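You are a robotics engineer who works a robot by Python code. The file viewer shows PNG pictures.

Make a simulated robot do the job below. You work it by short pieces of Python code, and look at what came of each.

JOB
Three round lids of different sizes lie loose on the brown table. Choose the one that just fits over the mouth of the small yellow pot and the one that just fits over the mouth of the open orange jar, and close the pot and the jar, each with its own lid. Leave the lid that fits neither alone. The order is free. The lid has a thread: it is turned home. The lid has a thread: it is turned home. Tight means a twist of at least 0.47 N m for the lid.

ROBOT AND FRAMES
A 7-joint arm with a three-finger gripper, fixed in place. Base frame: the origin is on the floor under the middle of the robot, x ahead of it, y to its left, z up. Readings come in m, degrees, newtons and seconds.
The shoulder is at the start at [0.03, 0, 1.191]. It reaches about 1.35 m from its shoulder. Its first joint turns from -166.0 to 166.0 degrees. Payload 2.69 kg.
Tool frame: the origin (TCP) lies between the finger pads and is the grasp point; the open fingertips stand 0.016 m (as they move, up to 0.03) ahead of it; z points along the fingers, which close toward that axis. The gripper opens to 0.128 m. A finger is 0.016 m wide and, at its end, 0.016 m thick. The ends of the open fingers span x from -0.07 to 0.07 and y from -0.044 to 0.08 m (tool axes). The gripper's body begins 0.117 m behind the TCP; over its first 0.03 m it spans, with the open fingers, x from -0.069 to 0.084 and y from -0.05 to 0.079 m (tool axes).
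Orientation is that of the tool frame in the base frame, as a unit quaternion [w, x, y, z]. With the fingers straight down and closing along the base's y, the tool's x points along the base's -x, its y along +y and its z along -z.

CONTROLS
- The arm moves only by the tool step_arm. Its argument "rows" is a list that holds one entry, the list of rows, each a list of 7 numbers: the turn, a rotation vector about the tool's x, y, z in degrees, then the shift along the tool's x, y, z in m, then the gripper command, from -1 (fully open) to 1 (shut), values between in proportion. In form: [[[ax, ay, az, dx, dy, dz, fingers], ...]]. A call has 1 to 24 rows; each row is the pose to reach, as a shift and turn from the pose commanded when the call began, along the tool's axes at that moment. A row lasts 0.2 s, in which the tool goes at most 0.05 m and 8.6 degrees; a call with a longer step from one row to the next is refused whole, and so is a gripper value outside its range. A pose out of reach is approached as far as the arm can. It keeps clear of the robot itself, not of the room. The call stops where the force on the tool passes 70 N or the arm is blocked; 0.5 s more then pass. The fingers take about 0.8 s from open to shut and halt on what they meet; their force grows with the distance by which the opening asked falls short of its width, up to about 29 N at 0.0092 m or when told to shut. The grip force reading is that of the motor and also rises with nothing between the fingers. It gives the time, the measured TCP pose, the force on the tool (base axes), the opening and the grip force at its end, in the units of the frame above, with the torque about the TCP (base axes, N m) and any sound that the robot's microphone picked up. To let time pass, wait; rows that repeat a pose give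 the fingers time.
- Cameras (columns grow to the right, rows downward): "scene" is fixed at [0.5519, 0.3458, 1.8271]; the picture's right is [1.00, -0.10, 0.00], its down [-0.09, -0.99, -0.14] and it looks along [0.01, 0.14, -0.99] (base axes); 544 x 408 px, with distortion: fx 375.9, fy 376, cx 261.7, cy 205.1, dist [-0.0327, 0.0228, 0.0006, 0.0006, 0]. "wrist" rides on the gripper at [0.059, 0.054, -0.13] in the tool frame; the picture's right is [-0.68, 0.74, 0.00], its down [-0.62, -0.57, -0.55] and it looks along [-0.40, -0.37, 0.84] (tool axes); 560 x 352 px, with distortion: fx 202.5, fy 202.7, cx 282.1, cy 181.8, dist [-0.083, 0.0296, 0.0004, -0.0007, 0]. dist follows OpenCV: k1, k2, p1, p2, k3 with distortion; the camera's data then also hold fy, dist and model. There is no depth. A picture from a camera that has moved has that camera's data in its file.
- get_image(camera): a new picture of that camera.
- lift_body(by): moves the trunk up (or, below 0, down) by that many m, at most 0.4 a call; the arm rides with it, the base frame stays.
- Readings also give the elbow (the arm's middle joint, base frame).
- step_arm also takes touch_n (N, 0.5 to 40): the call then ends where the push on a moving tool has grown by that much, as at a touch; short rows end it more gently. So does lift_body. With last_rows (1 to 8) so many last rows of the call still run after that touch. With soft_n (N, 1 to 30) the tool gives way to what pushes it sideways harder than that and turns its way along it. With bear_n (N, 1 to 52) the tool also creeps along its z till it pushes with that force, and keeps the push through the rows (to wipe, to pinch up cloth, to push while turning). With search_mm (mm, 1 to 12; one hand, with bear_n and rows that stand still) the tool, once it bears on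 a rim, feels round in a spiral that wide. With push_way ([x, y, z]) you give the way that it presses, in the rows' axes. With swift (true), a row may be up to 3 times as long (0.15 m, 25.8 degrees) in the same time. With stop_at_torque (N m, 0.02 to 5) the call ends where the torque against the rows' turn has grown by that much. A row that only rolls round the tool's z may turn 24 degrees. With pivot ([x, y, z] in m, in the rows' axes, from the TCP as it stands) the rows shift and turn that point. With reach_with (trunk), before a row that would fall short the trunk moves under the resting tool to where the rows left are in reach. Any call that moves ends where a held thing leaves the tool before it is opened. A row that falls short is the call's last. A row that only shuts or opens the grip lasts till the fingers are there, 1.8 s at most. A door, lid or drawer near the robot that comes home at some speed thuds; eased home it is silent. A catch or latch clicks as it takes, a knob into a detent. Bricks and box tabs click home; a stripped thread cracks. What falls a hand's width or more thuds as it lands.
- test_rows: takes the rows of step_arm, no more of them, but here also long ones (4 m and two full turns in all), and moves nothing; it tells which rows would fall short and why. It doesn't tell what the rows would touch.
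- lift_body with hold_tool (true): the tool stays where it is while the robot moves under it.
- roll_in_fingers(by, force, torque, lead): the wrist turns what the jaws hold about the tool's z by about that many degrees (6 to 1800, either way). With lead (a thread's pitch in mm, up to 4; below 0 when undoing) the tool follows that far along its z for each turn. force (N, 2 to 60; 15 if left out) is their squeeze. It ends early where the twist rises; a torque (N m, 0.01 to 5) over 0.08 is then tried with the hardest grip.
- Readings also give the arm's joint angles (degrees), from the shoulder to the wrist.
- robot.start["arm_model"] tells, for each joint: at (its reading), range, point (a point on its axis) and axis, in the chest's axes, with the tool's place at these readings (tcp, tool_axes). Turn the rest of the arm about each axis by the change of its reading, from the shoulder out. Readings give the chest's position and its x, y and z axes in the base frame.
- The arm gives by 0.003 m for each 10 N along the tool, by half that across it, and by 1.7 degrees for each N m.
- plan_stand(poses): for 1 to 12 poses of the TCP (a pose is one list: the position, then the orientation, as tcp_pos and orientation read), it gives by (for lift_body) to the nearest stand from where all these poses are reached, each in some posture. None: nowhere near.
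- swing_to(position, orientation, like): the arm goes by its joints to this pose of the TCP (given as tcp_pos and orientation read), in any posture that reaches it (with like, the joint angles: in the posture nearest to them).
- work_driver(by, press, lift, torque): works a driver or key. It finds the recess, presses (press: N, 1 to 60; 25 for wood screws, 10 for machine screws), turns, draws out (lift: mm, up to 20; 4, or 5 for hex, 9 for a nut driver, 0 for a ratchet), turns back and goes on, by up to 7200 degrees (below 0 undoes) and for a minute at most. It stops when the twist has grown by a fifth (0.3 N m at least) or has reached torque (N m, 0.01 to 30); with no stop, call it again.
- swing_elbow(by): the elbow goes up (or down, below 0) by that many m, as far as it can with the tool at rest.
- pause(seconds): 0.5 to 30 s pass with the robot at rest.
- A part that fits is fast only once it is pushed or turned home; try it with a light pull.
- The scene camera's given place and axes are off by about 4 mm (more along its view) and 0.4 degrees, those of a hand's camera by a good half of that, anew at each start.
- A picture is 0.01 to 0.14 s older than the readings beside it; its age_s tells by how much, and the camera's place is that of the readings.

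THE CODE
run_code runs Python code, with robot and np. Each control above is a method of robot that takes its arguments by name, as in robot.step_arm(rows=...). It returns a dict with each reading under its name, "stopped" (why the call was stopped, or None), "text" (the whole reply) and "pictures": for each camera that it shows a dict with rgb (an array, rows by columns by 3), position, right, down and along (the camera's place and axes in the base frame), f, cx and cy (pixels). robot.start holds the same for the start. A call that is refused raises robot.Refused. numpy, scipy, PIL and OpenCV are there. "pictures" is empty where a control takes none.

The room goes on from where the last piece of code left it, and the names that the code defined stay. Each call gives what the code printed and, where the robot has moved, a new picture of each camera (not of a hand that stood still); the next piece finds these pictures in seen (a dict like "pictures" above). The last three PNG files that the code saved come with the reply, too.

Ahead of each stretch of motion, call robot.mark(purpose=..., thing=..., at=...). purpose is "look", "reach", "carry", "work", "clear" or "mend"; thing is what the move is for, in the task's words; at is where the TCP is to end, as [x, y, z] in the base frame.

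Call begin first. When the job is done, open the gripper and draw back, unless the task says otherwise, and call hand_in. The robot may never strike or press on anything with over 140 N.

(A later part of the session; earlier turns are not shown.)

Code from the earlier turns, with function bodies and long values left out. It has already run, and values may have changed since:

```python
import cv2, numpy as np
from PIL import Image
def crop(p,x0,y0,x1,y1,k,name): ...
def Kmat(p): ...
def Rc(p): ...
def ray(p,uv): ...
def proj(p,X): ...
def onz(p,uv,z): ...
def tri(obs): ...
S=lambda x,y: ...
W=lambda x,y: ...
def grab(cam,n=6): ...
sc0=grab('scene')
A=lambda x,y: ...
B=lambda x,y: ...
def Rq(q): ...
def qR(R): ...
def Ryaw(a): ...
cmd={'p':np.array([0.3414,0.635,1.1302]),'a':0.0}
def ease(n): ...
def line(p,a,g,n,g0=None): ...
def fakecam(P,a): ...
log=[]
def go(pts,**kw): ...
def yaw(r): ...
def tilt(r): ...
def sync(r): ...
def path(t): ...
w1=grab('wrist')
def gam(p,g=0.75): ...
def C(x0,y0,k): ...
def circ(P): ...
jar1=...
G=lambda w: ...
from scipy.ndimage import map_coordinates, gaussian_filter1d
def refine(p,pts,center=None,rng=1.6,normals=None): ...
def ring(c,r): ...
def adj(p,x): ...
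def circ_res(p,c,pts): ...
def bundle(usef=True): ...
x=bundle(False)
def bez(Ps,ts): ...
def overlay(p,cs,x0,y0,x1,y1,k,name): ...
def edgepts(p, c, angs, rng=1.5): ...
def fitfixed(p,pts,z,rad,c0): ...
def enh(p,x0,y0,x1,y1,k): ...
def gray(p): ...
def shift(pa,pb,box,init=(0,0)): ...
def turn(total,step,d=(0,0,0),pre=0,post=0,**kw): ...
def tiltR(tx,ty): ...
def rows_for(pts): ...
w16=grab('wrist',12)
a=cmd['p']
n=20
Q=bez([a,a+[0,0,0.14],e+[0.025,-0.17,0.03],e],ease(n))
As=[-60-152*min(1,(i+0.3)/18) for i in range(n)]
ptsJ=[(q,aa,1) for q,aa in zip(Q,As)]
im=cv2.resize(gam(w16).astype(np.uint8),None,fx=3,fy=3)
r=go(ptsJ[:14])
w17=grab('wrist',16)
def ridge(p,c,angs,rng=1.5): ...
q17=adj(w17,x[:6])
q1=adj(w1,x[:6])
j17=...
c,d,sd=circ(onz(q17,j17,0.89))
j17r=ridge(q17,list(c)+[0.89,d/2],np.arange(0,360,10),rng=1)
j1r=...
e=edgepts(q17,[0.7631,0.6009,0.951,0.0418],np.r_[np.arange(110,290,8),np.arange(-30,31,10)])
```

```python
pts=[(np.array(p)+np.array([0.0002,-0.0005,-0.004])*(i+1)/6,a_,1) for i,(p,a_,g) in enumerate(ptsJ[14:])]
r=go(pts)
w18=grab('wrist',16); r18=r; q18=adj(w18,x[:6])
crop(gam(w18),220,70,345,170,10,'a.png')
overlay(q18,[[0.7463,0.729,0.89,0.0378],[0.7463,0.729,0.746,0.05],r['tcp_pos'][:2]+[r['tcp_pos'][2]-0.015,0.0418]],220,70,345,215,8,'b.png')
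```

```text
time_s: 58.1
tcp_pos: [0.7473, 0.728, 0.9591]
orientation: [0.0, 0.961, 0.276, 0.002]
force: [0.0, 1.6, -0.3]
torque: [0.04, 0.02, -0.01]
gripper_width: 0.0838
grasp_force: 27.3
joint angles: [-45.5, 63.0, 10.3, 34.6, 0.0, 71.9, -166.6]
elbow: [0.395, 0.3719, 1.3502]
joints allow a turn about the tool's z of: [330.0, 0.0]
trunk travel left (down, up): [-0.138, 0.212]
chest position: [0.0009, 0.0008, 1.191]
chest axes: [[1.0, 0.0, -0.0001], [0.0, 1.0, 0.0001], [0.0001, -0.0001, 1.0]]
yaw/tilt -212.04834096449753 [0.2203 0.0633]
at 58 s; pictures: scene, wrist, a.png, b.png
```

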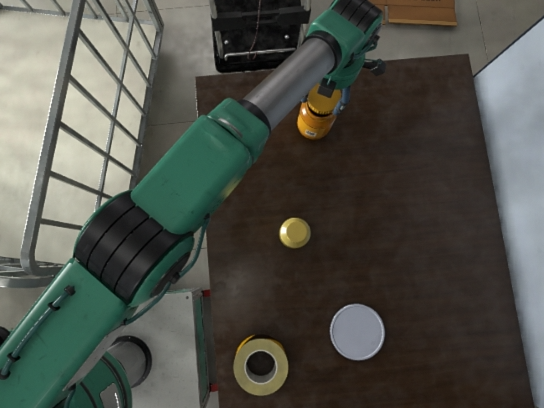

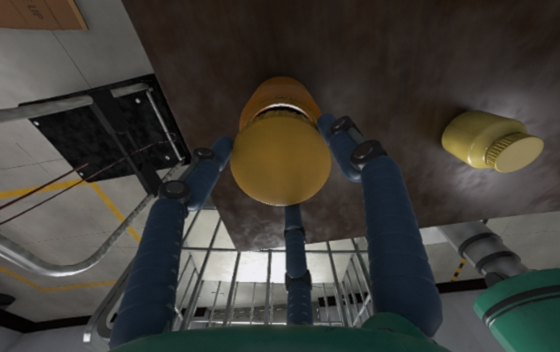

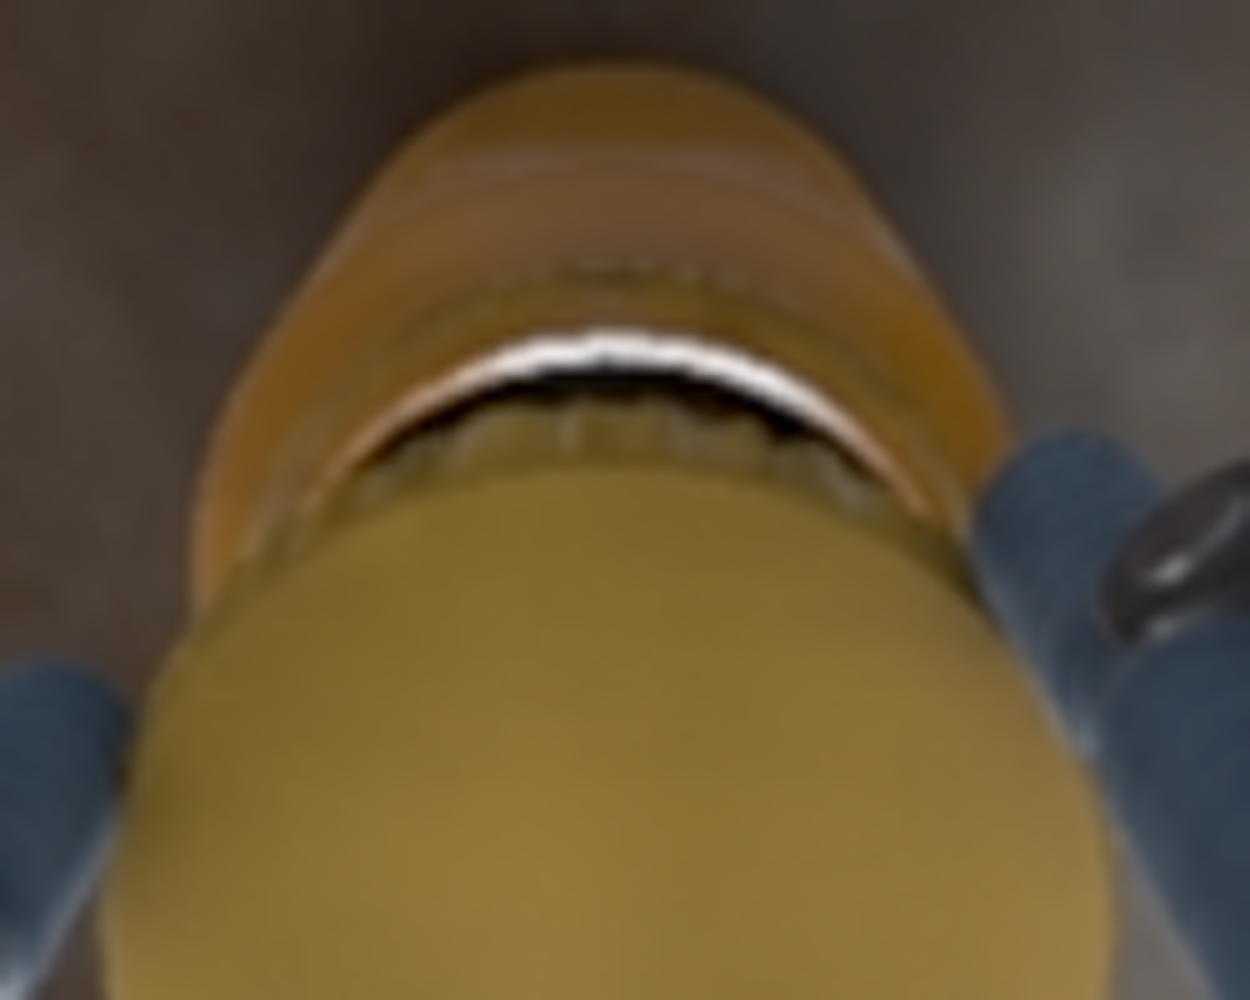

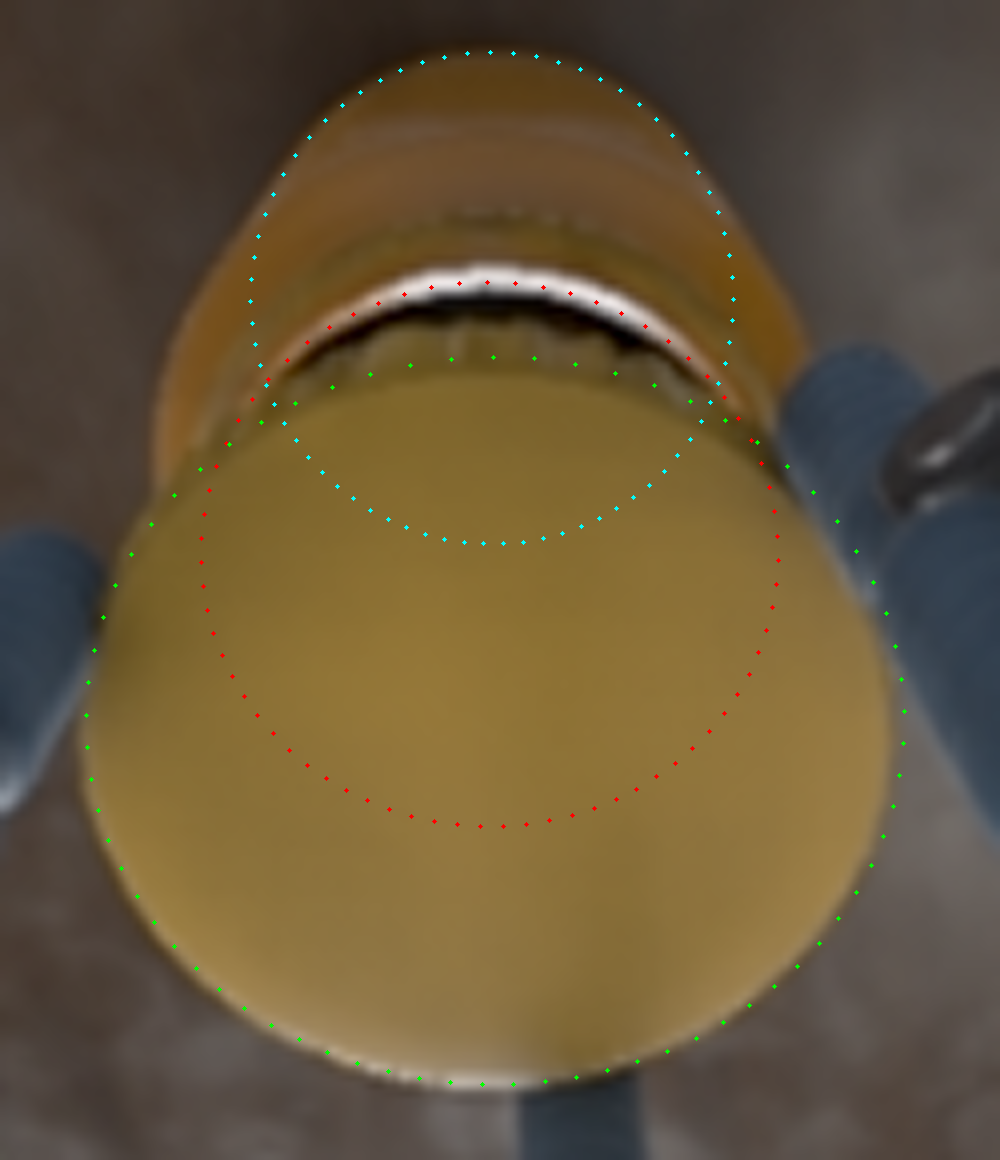

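```python
j18=ridge(q18,[0.7463,0.729,0.89,0.0378],np.arange(-54,55,6),rng=1)
for z in (0.889,0.89,0.891): print(z,circ(onz(q18,j18,z)),fitfixed(q18,j18,z,0.0378,[.746,.729]))
e=edgepts(q18,[0.7465,0.729,0.9441,0.0415],np.r_[np.arange(100,285,8),np.arange(-40,41,10)],rng=1.2)
for z in (0.9441,0.945,0.946): print('lid',z,circ(onz(q18,e,z)))
print(cmd, q18['position'])
```

```text
0.889 (array([0.746 , 0.7288]), np.float64(0.07652844079868595), np.float64(0.0001122831969906905)) (array([0.7465, 0.7287]), np.float64(0.00013680153145314322))
0.89 (array([0.7464, 0.7288]), np.float64(0.0761482559025545), np.float64(0.00011172538638925007)) (array([0.7467, 0.7287]), np.float64(0.00012121921733486814))
0.891 (array([0.7468, 0.7287]), np.float64(0.07576807100641207), np.float64(0.00011116757578783579)) (array([0.7469, 0.7287]), np.float64(0.00011232747323596681))
lid 0.9441 (array([0.7464, 0.729 ]), np.float64(0.0825207510111067), np.float64(0.0001754154505090968))
lid 0.945 (array([0.7469, 0.7289]), np.float64(0.08201273193413519), np.float64(0.0001743355476463252))
lid 0.946 (array([0.7474, 0.7288]), np.float64(0.08144826629308713), np.float64(0.00017313565557657476))
{'p': array([0.7472, 0.7285, 0.956 ]), 'a': -212, 't': (0, 0)} [0.8258 0.7134 1.0903]
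at 58 s; pictures: none, as the robot has not moved
```

```python
xy=[0.7473,0.7282]
pts=[(xy+[z],-212,1) for z in (0.951,0.946,0.941,0.936,0.931,0.926,0.922,0.919,0.917,0.915,0.913,0.911,0.909,0.907,0.905,0.903,0.901)]
r=go(pts,touch_n=4)
w19=grab('wrist',16); r19=r; q19=adj(w19,x[:6]); s19=grab('scene',6)
crop(gam(w19),220,70,345,215,8,'a.png'); crop(gam(s19),280,65,365,150,12,'b.png')
```

```text
time_s: 60.8
tcp_pos: [0.7469, 0.7289, 0.9215]
orientation: [0.001, 0.961, 0.275, 0.002]
force: [-0.7, -1.0, 2.1]
torque: [-0.07, -0.05, -0.01]
gripper_width: 0.0838
grasp_force: 27.4
joint angles: [-45.5, 64.7, 10.9, 34.4, -0.2, 69.8, -166.4]
elbow: [0.3988, 0.3744, 1.332]
joints allow a turn about the tool's z of: [330.0, 0.0]
trunk travel left (down, up): [-0.138, 0.212]
chest position: [0.0007, 0.0011, 1.191]
chest axes: [[1.0, 0.0, 0.0], [0.0, 1.0, -0.0002], [0.0, 0.0002, 1.0]]
stopped in row 11: the force on the tool changed by as much as was asked; the commanded pose now lies on the row's line, as far along as the tool got
yaw/tilt -211.93831872535262 [ 0.252  -0.0471]
at 61 s; pictures: scene, wrist, a.png, b.png
```

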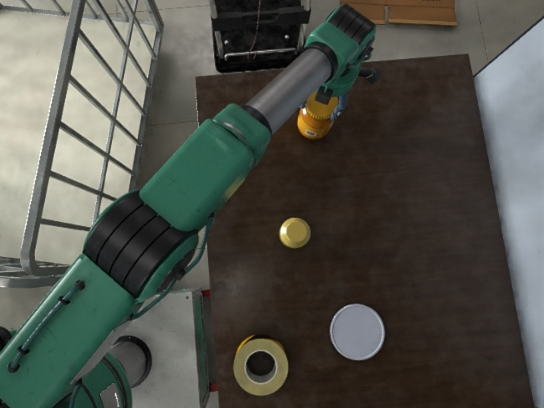

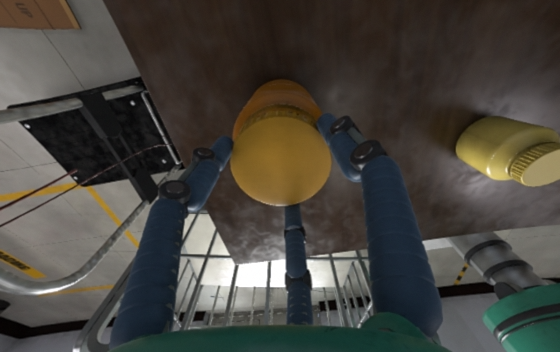

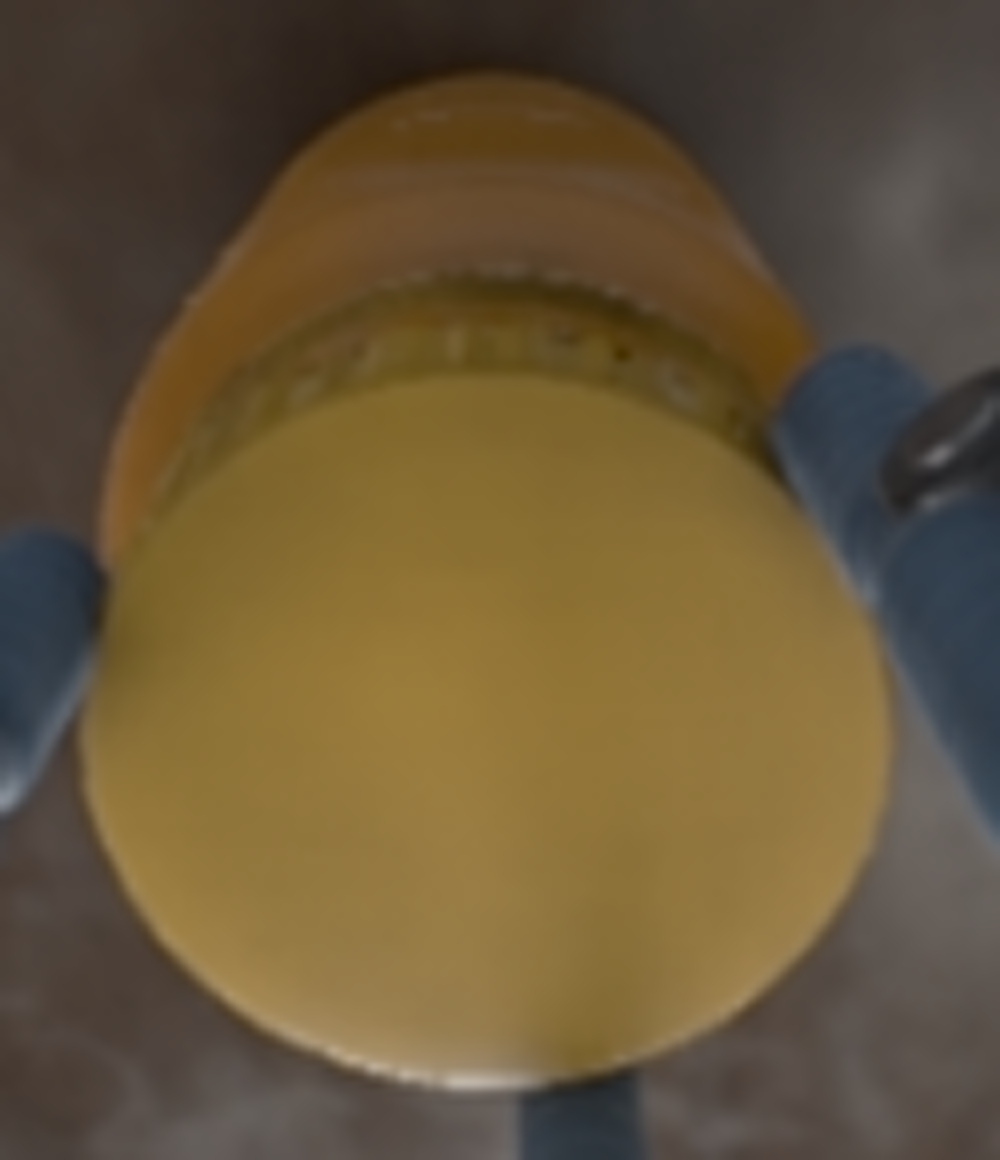

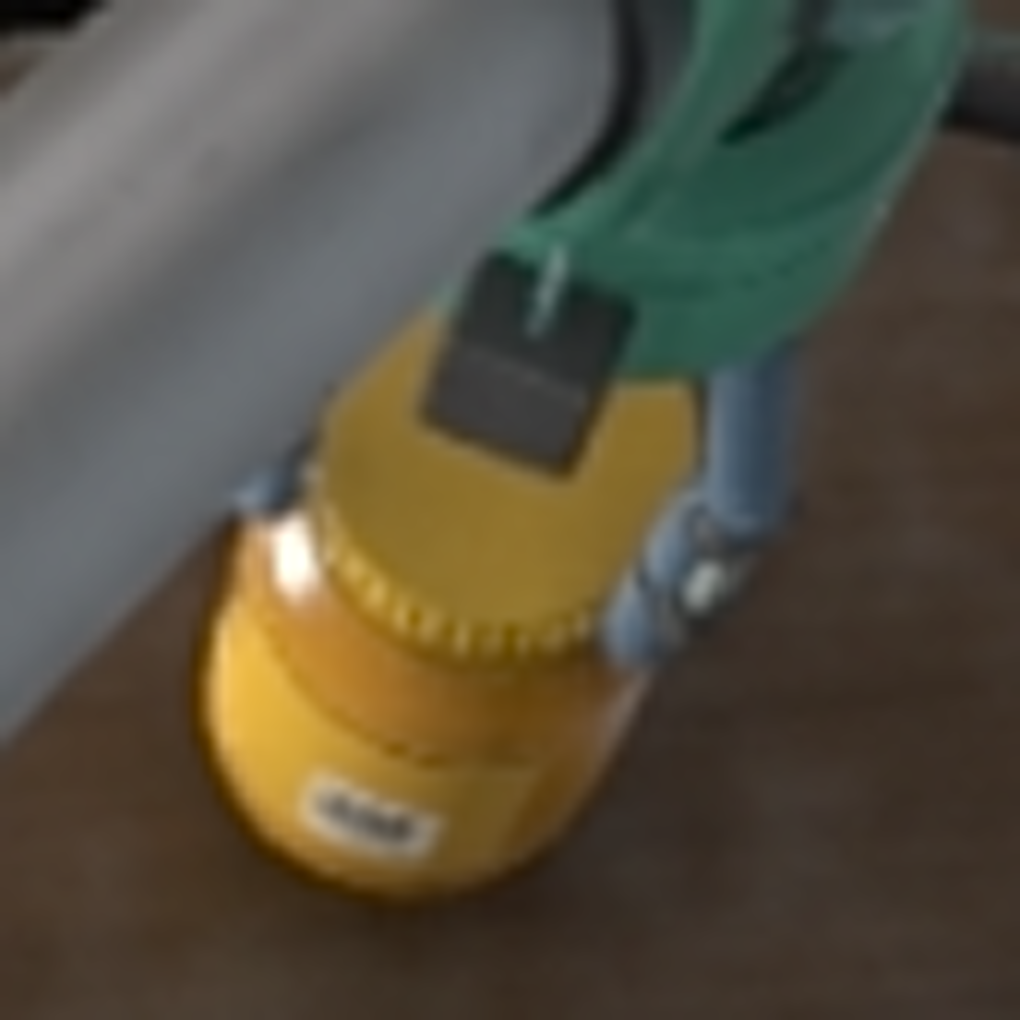

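```python
for q,nm,rr in ((q18,'w18',r18),(q19,'w19',r19)):
    c=[0.7465,0.7288]
    e=edgepts(q,c+[0.748,0.0505],np.arange(-48,49,4)); print(nm,'base',circ(onz(q,e,0.748)),fitfixed(q,e,0.748,0.0505,c))
    e=edgepts(q,c+[0.876,0.0418],np.arange(-48,49,4),rng=1.2); print(nm,'collar',circ(onz(q,e,0.876)),fitfixed(q,e,0.876,0.0415,c))
    zt=rr['tcp_pos'][2]-0.0145
    e=edgepts(q,c+[zt,0.0413],np.r_[np.arange(100,285,8),np.arange(-40,41,10)],rng=1.5); print(nm,'lid',circ(onz(q,e,zt)))
    # side silhouettes
    d=q['position'][:2]-c; D=np.linalg.norm(d); th=np.arctan2(d[1],d[0]); az=[]
    for sg in (-1,1):
        t=th+sg*np.arccos(0.051/D); Z=np.linspace(0.77,0.84,12)
        U=proj(q,np.c_[np.full(12,c[0]+0.051*np.cos(t)),np.full(12,c[1]+0.051*np.sin(t)),Z]); dd=U[-1]-U[0]
        U=refine(q,U,normals=np.tile([dd[1],-dd[0]],(12,1)),rng=2); R_=ray(q,U); a_=np.arctan2(-R_[:,1],-R_[:,0]); az.append(np.median(a_))
    half=abs(az[0]-az[1])/2; m=np.mean(az)
    print(nm,'sides',np.degrees(half),q['position'][:2]-0.051/np.sin(half)*np.array([np.cos(m),np.sin(m)]))
```

```text
w18 base (array([0.7454, 0.729 ]), np.float64(0.10261740238024127), np.float64(0.0001182484560097514)) (array([0.7462, 0.7288]), np.float64(0.0001537259115332631))
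w18 collar (array([0.749 , 0.7292]), np.float64(0.08059336406662929), np.float64(0.0006345087217793356)) (array([0.7478, 0.7293]), np.float64(0.0006405808000743328))
w18 lid (array([0.7467, 0.729 ]), np.float64(0.08224673584111859), np.float64(0.0001752817723598475))
w18 sides 38.63148763015735 [0.7456 0.7288]
w19 base (array([0.7465, 0.7289]), np.float64(0.10063647840767553), np.float64(0.00011163250366171217)) (array([0.7463, 0.7289]), np.float64(0.00011344171012489584))
w19 collar (array([0.7463, 0.7286]), np.float64(0.08281397750347735), np.float64(0.000598832326082912)) (array([0.7461, 0.7291]), np.float64(0.0006220608483551871))
w19 lid (array([0.7472, 0.7292]), np.float64(0.0820980025546906), np.float64(0.00015576741198801484))
w19 sides 38.61827034283847 [0.7459 0.7291]
at 61 s; pictures: none, as the robot has not moved
```

```python
robot.mark(purpose='work',thing='seat the orange lid on the jar',at=[0.747,0.729,0.912])
def cop(r,h=0.03):
    F=np.array(r.get('mean force',r['force']));T=np.array(r['torque']); F[2]=r['force'][2]
    return np.array([(-h*F[0]-T[1])/F[2],(T[0]-h*F[1])/F[2]])
r=robot.step_arm(rows=[[[0,0,0,0,0,0,1]]*5],bear_n=10); log.append(r); print(r['text']); print(cop(r))
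```

```text
time_s: 62.0
tcp_pos: [0.7467, 0.7278, 0.9204]
orientation: [0.002, 0.961, 0.275, 0.007]
force: [-0.3, -1.1, 9.4]
mean force: [0.02, -0.64, 6.76]
torque: [-0.13, -0.32, -0.03]
gripper_width: 0.0838
grasp_force: 27.7
joint angles: [-45.6, 64.3, 11.3, 34.8, -0.6, 69.0, -166.2]
elbow: [0.3985, 0.3767, 1.3332]
joints allow a turn about the tool's z of: [330.0, 0.0]
trunk travel left (down, up): [-0.138, 0.212]
chest position: [0.0004, 0.0007, 1.1911]
chest axes: [[1.0, 0.0, 0.0003], [0.0, 1.0, 0.0002], [-0.0003, -0.0002, 1.0]]
[ 0.034  -0.0118]
at 62 s; pictures: scene, wrist
```

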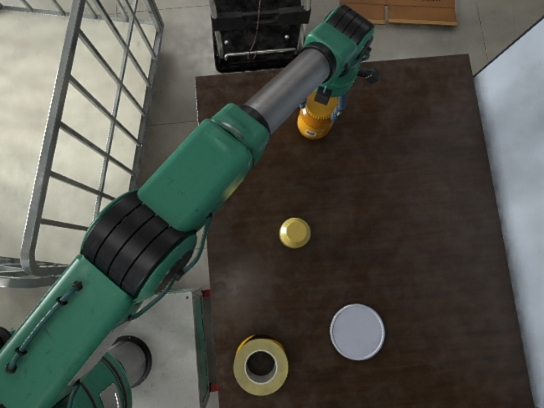

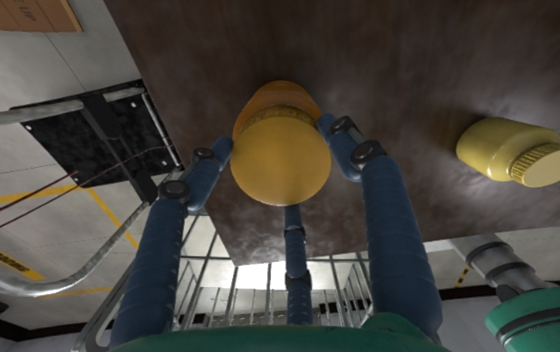

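```python
dt=Ryaw(-212).inv().apply([0.0019,-0.0006,0])
rows=[[0,0,0]+[float(v*k) for v in dt]+[1] for k in (0.0,0.3,0.65,1,1,1,1,1,1,1)]
r=robot.step_arm(rows=[rows],bear_n=3); log.append(r); print(r['text']); print(cop(r))
```

```text
time_s: 64.2
tcp_pos: [0.7476, 0.7265, 0.9207]
orientation: [0.0, 0.961, 0.275, 0.004]
force: [-1.0, 0.4, 2.3]
mean force: [-0.17, -0.17, 2.91]
torque: [-0.01, -0.12, -0.04]
gripper_width: 0.0838
grasp_force: 27.8
joint angles: [-45.4, 64.7, 11.0, 34.5, -0.2, 69.6, -166.6]
elbow: [0.4016, 0.3744, 1.3338]
joints allow a turn about the tool's z of: [340.0, 0.0]
trunk travel left (down, up): [-0.138, 0.212]
chest position: [0.0007, 0.001, 1.191]
chest axes: [[1.0, 0.0, 0.0], [0.0, 1.0, -0.0001], [0.0, 0.0001, 1.0]]
[ 0.0544 -0.0021]
at 64 s; pictures: scene, wrist
```

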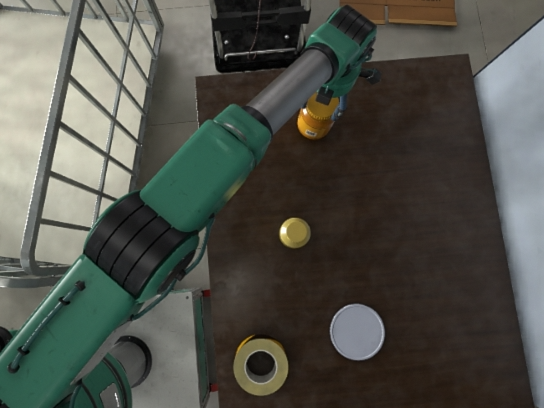

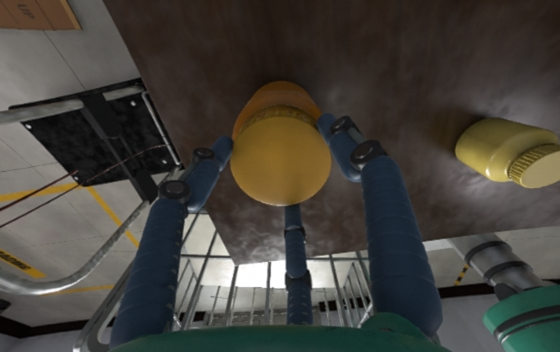

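```python
w20=grab('wrist',16); r20=r; q20=adj(w20,x[:6]); s20=grab('scene',6)
for nm,box,z in (('tabl L',(170,20,230,90),.744),('tabl T',(240,10,320,65),.744),('tabl R',(335,40,400,100),.744),('jarbase',(255,74,310,88),.748),('jarL',(232,100,248,120),.83),('jarR',(308,92,324,110),.82),('collar',(260,100,300,108),.876),('lid',(255,185,305,212),.906)):
    c=[(box[0]+box[2])/2,(box[1]+box[3])/2]
    print(nm,shift(w19,w20,box),'pred',proj(q20,onz(q19,c,z))[0]-c)
print('scene jar',shift(s19,s20,(295,118,330,143)),'lid',shift(s19,s20,(306,108,330,120)))
Image.fromarray(np.vstack([enh(p,225,74,340,135,9) for p in (w19,w20)])).save('a.png')
```

```text
tabl L [0.0448 1.6208] pred [0.2507 1.5496]
tabl T [-0.2841  1.7585] pred [-0.3428  1.8175]
tabl R [-0.4904  1.5734] pred [-0.8669  1.5748]
jarbase [-0.3085  1.4193] pred [-0.377   1.4057]
jarL [-0.5381  1.2045] pred [-0.2926  1.387 ]
jarR [-0.6788  0.3676] pred [-0.8572  1.5308]
collar [-0.1036  0.2198] pred [-0.8827  1.8   ]
lid [-0.0146  0.0369] pred [-0.9588  0.8172]
scene jar [0.1501 0.0823] lid [0.7506 0.4286]
at 64 s; pictures: a.png
```

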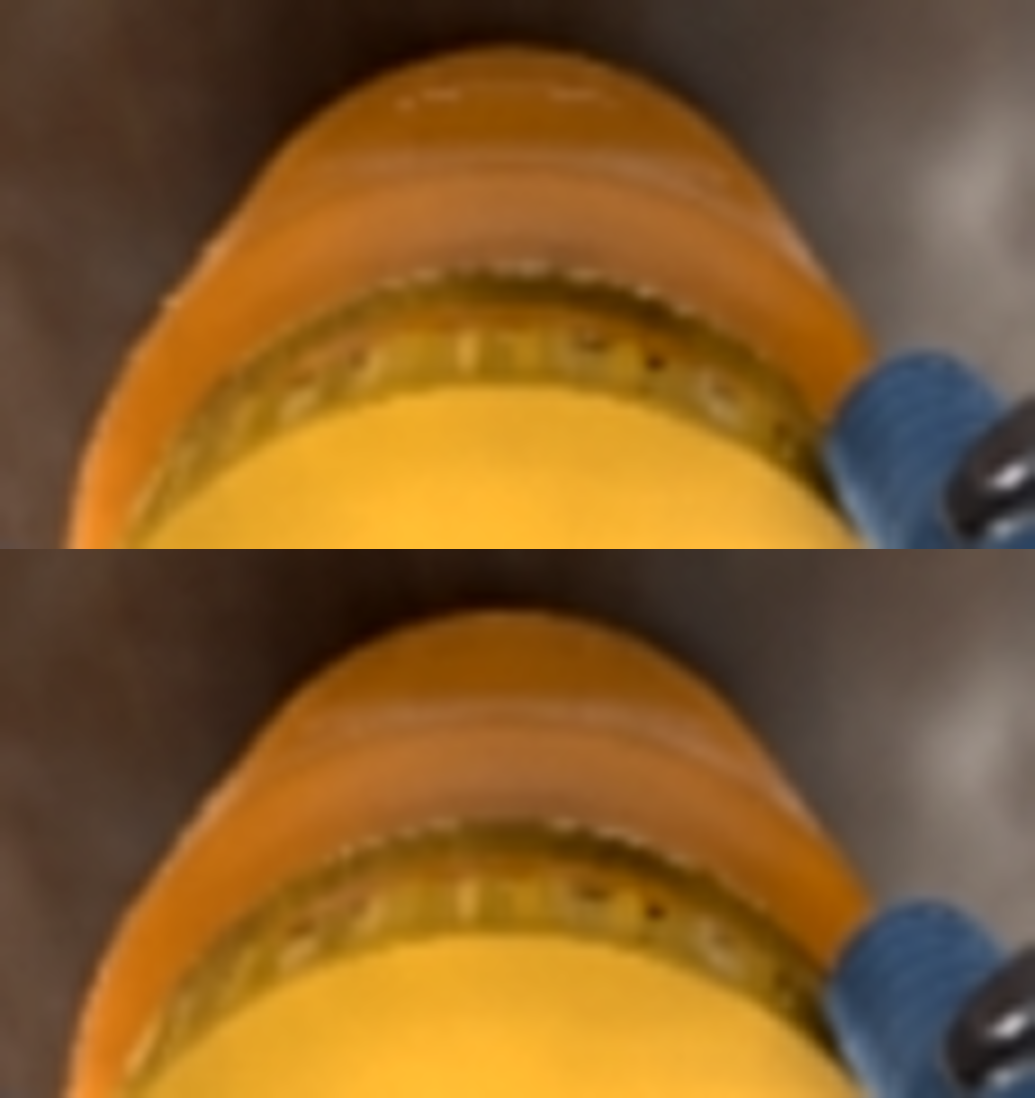

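```python
r=robot.step_arm(rows=[[[0,0,0,0,0,-0.002,1],[0,0,0,0,0,-0.0035,1]]]); log.append(r); print(r['text'])
w21=grab('wrist',12)
print('collar',shift(w19,w21,(260,98,300,107),(0,1)),'base',shift(w19,w21,(255,74,310,88)))
r=robot.step_arm(rows=[[[0,0,0,0,0,0.002*(i+1),1] for i in range(10)]],touch_n=4); log.append(r); print(r['text']); print(cop(r))
w22=grab('wrist',12); s22=grab('scene',6)
Image.fromarray(np.vstack([enh(p,225,74,340,135,7) for p in (w19,w21,w22)])).save('a.png')
```

```text
time_s: 65.0
tcp_pos: [0.7476, 0.7285, 0.9221]
orientation: [0.0, 0.961, 0.276, 0.001]
force: [0.1, 0.8, 0.4]
torque: [-0.03, -0.04, -0.03]
gripper_width: 0.0838
grasp_force: 28.1
joint angles: [-45.4, 64.7, 10.9, 34.4, 0.0, 69.9, -166.6]
elbow: [0.4016, 0.3744, 1.3338]
joints allow a turn about the tool's z of: [340.0, 0.0]
trunk travel left (down, up): [-0.138, 0.212]
chest position: [0.0007, 0.0011, 1.191]
chest axes: [[1.0, 0.0, 0.0], [0.0, 1.0, -0.0001], [0.0, 0.0001, 1.0]]
collar [0.1235 1.2262] base [-0.4054  0.4385]
time_s: 67.1
tcp_pos: [0.749, 0.7278, 0.9125]
orientation: [0.0, 0.961, 0.276, 0.001]
force: [-0.6, -1.1, 1.6]
torque: [-0.06, 0.03, 0.03]
gripper_width: 0.0838
grasp_force: 27.7
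joint angles: [-45.4, 65.3, 10.9, 34.2, 0.0, 69.4, -166.7]
elbow: [0.401, 0.3778, 1.3271]
joints allow a turn about the tool's z of: [340.0, 0.0]
trunk travel left (down, up): [-0.138, 0.212]
chest position: [0.0008, 0.0011, 1.191]
chest axes: [[1.0, 0.0, -0.0001], [0.0, 1.0, -0.0001], [0.0001, 0.0001, 1.0]]
stopped in row 8: the force on the tool changed by as much as was asked; the commanded pose now lies on the row's line, as far along as the tool got
[-0.0075 -0.0169]
at 67 s; pictures: scene, wrist, a.png
```

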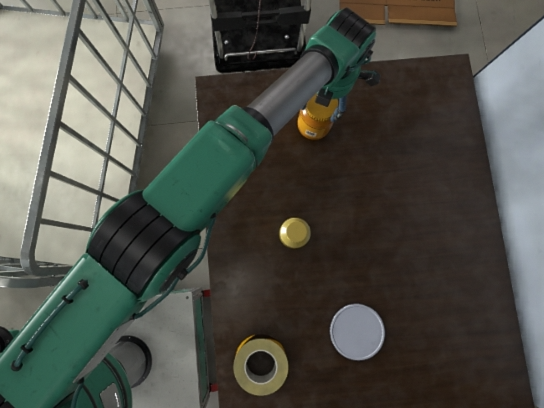

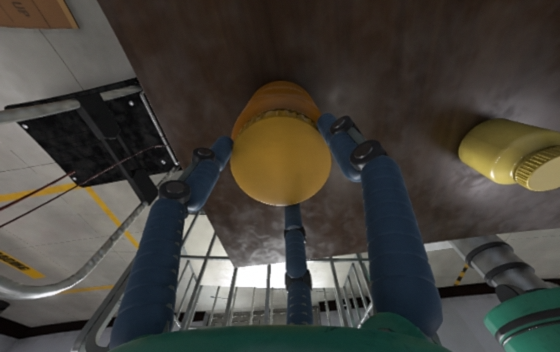

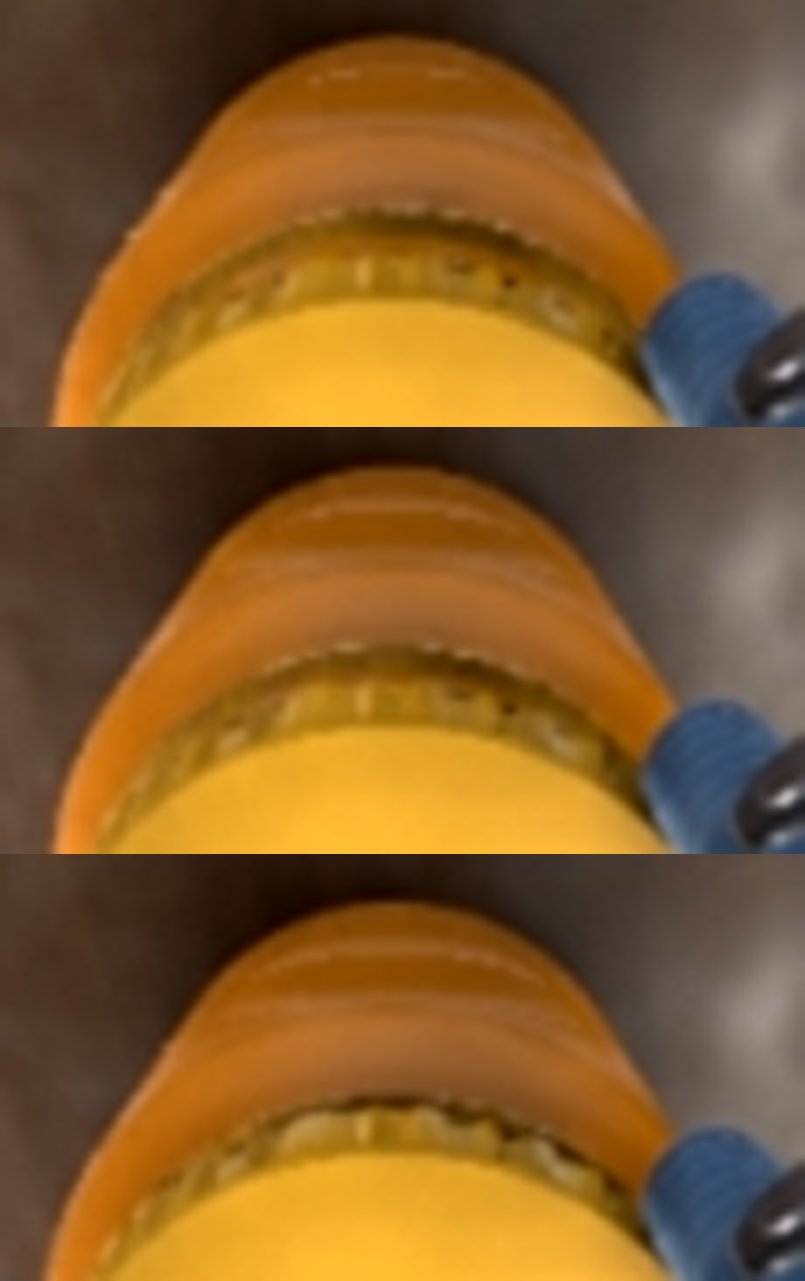

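```python
robot.mark(purpose='work',thing='screw the orange lid onto the jar',at=[0.749,0.728,0.910])
r=turn(240,12,bear_n=20,stop_at_torque=0.25)
w23=grab('wrist',8); s23=grab('scene',6)
print('label',shift(s22,s23,(303,127,319,139)),'lid in hand',shift(w22,w23,(255,185,305,212)))
Image.fromarray(np.hstack([enh(p,288,85,345,145,10) for p in (s22,s23)])).save('a.png')
```

```text
time_s: 71.6
tcp_pos: [0.7492, 0.7293, 0.9093]
orientation: [0.0, 0.241, 0.97, 0.0]
force: [-0.9, -2.2, 19.7]
torque: [-0.22, 0.19, 0.08]
gripper_width: 0.0838
grasp_force: 27.1
joint angles: [-45.3, 66.5, 9.7, 34.0, 0.1, 69.8, 73.3]
elbow: [0.4041, 0.3804, 1.3223]
joints allow a turn about the tool's z of: [100.0, -240.0]
trunk travel left (down, up): [-0.138, 0.212]
chest position: [-0.0002, 0.0006, 1.1906]
chest axes: [[1.0, 0.0, 0.0006], [0.0, 1.0, 0.0006], [-0.0006, -0.0006, 1.0]]
yaw/tilt 27.905646637786333 [0. 0.]
label [-0.7482 -0.7017] lid in hand [ 3.9095 -0.6791]
at 72 s; pictures: scene, wrist, a.png
```

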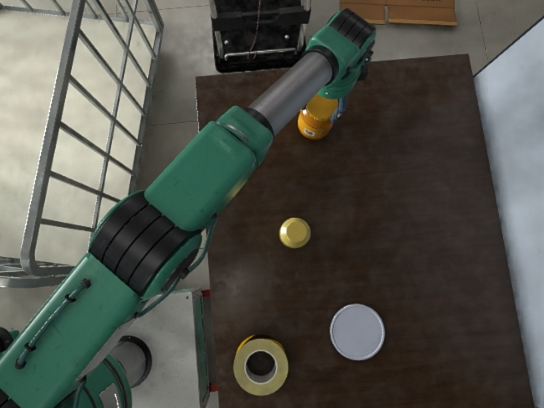

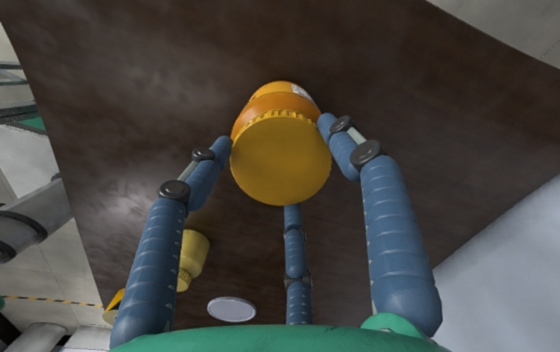

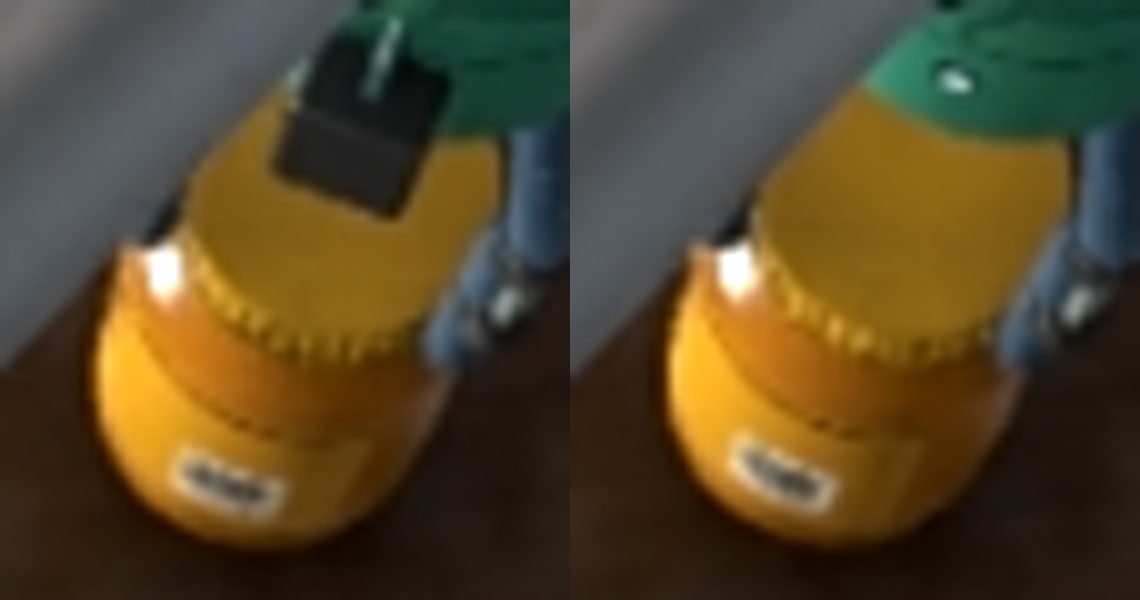

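```python
r=turn(42,3,d=(0,-0.0004,0),pre=3,bear_n=42,stop_at_torque=0.55)
w24=grab('wrist',8); s24=grab('scene',6)
print('label',shift(s23,s24,(303,127,319,139)))
Image.fromarray(np.hstack([enh(p,288,85,345,145,10) for p in (s23,s24)])).save('a.png')
Image.fromarray(np.hstack([enh(p,220,70,345,215,5) for p in (w23,w24)])).save('b.png')
```

```text
time_s: 76.6
tcp_pos: [0.7505, 0.7291, 0.9069]
orientation: [0.0, 0.568, 0.823, 0.005]
force: [0.1, -1.6, 42.4]
torque: [-0.1, 0.17, 0.44]
gripper_width: 0.0838
grasp_force: 28.0
joint angles: [-45.3, 66.9, 9.5, 33.9, 0.1, 69.2, 114.5]
elbow: [0.4042, 0.3798, 1.3215]
joints allow a turn about the tool's z of: [50.0, -280.0]
trunk travel left (down, up): [-0.138, 0.212]
chest position: [-0.0008, -0.001, 1.1914]
chest axes: [[1.0, 0.0, 0.0013], [0.0, 1.0, 0.0013], [-0.0013, -0.0013, 1.0]]
yaw/tilt 69.22227343609794 [0.3254 0.4716]
label [-0.2475 -1.0565]
at 77 s; pictures: scene, wrist, a.png, b.png
```

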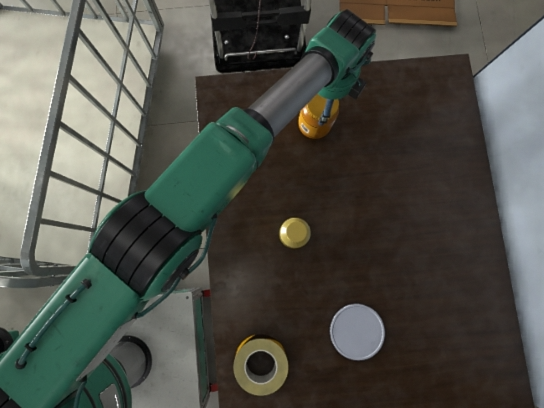

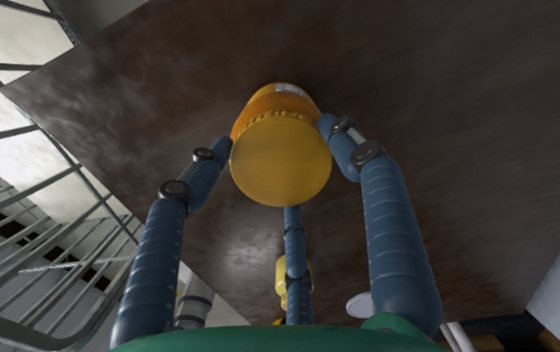

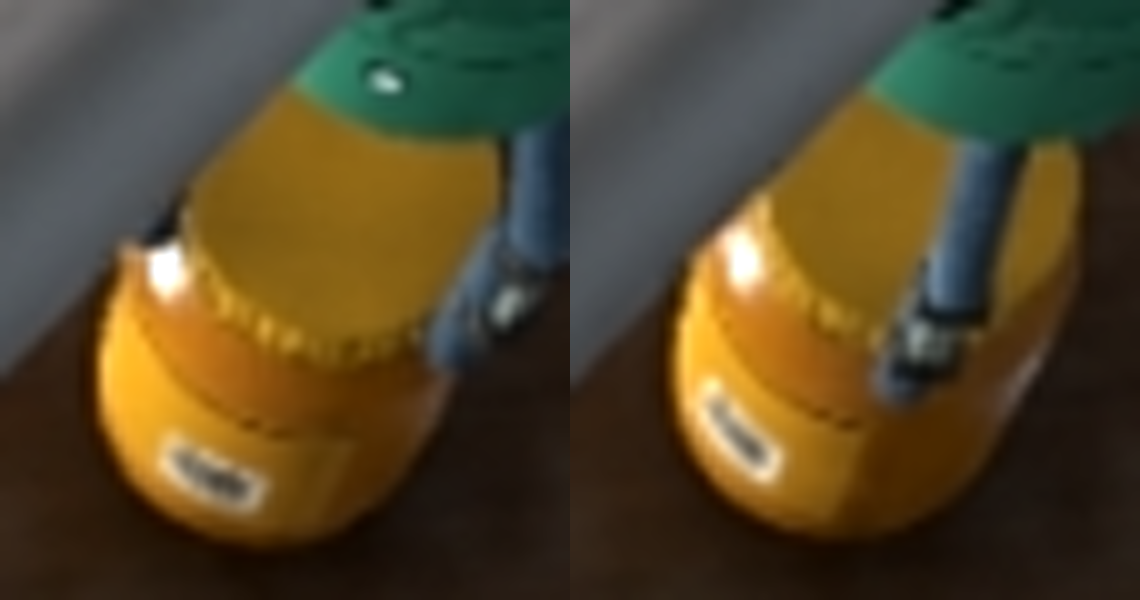

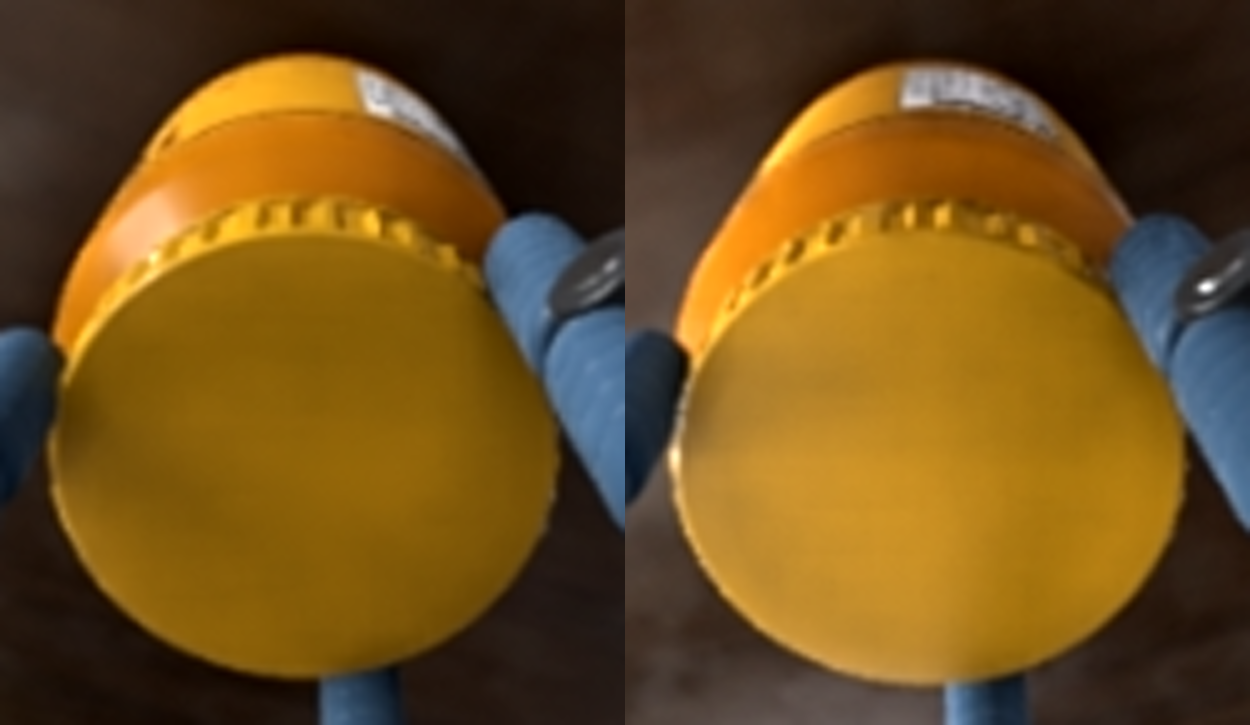

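```python
def label_angle(p,uv,c):
    d=ray(p,uv)[0]; o=p['position'][:2]-np.array(c); 
    a_=d[:2]@d[:2]; b_=2*o@d[:2]; c_=o@o-0.051**2; t=(-b_-np.sqrt(b_*b_-4*a_*c_))/(2*a_)
    X=p['position']+t*d; return np.degrees(np.arctan2(X[1]-c[1],X[0]-c[0])),X[2]
def label_uv(p,box=(296,112,325,141)):
    im=np.asarray(p['rgb'],float); x0,y0,x1,y1=box; b=im[y0:y1,x0:x1,2].copy(); Y,X=np.mgrid[y0:y1,x0:x1]
    b[Y<118]=0; m=b>80
    m=cv2.morphologyEx(m.astype(np.uint8),cv2.MORPH_CLOSE,np.ones((3,3)))>0
    return np.array([X[m].mean(),Y[m].mean()])
for p_,c_ in ((sc0,[0.7468,0.7293]),(s23,[0.748,0.73]),(s24,[0.750,0.733])): print(label_uv(p_),label_angle(adj(p_,x[6:12]),label_uv(p_),c_))
r=turn(8,2,d=(0,-0.0003,0),pre=5,bear_n=52,stop_at_torque=0.35)
w25=grab('wrist',8); s25=grab('scene',6)
print('barcode vs hand',shift(w24,w25,(272,83,308,98)),'ribs',shift(w24,w25,(258,110,305,118)),'lid',shift(w24,w25,(255,195,305,212)))
print(label_angle(adj(s25,x[6:12]),label_uv(s25),[0.751,0.734]))
Image.fromarray(np.hstack([enh(p,288,85,345,145,10) for p in (s24,s25)])).save('a.png')
Image.fromarray(np.hstack([enh(p,220,70,345,215,5) for p in (w24,w25)])).save('b.png')
```

```text
[309.6154 132.8205] (np.float64(-117.23008178289305), np.float64(0.7917044406981815))
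[308.1364 132.0455] (np.float64(-123.41316038714427), np.float64(0.7892486463461865))
[306.6769 126.5692] (np.float64(-134.62174415479666), np.float64(0.8104173551828886))
time_s: 78.7
tcp_pos: [0.7516, 0.7297, 0.8971]
orientation: [0.001, 0.622, 0.783, 0.006]
force: [-1.1, -3.6, 51.4]
torque: [-0.25, 0.51, 0.53]
gripper_width: 0.0838
grasp_force: 27.8
joint angles: [-45.3, 67.7, 9.5, 33.5, 0.1, 68.7, 122.2]
elbow: [0.4061, 0.3793, 1.3162]
joints allow a turn about the tool's z of: [50.0, -290.0]
trunk travel left (down, up): [-0.138, 0.212]
chest position: [-0.0013, -0.0015, 1.1914]
chest axes: [[1.0, 0.0, 0.0018], [0.0, 1.0, 0.0018], [-0.0018, -0.0018, 1.0]]
yaw/tilt 76.92409627932082 [0.5174 0.4671]
barcode vs hand [1.0218 1.4254] ribs [0.0597 3.4719] lid [ -0.8146 -20.2409]
(np.float64(-143.37814627700823), np.float64(0.8061972088195859))
at 79 s; pictures: scene, wrist, a.png, b.png
```

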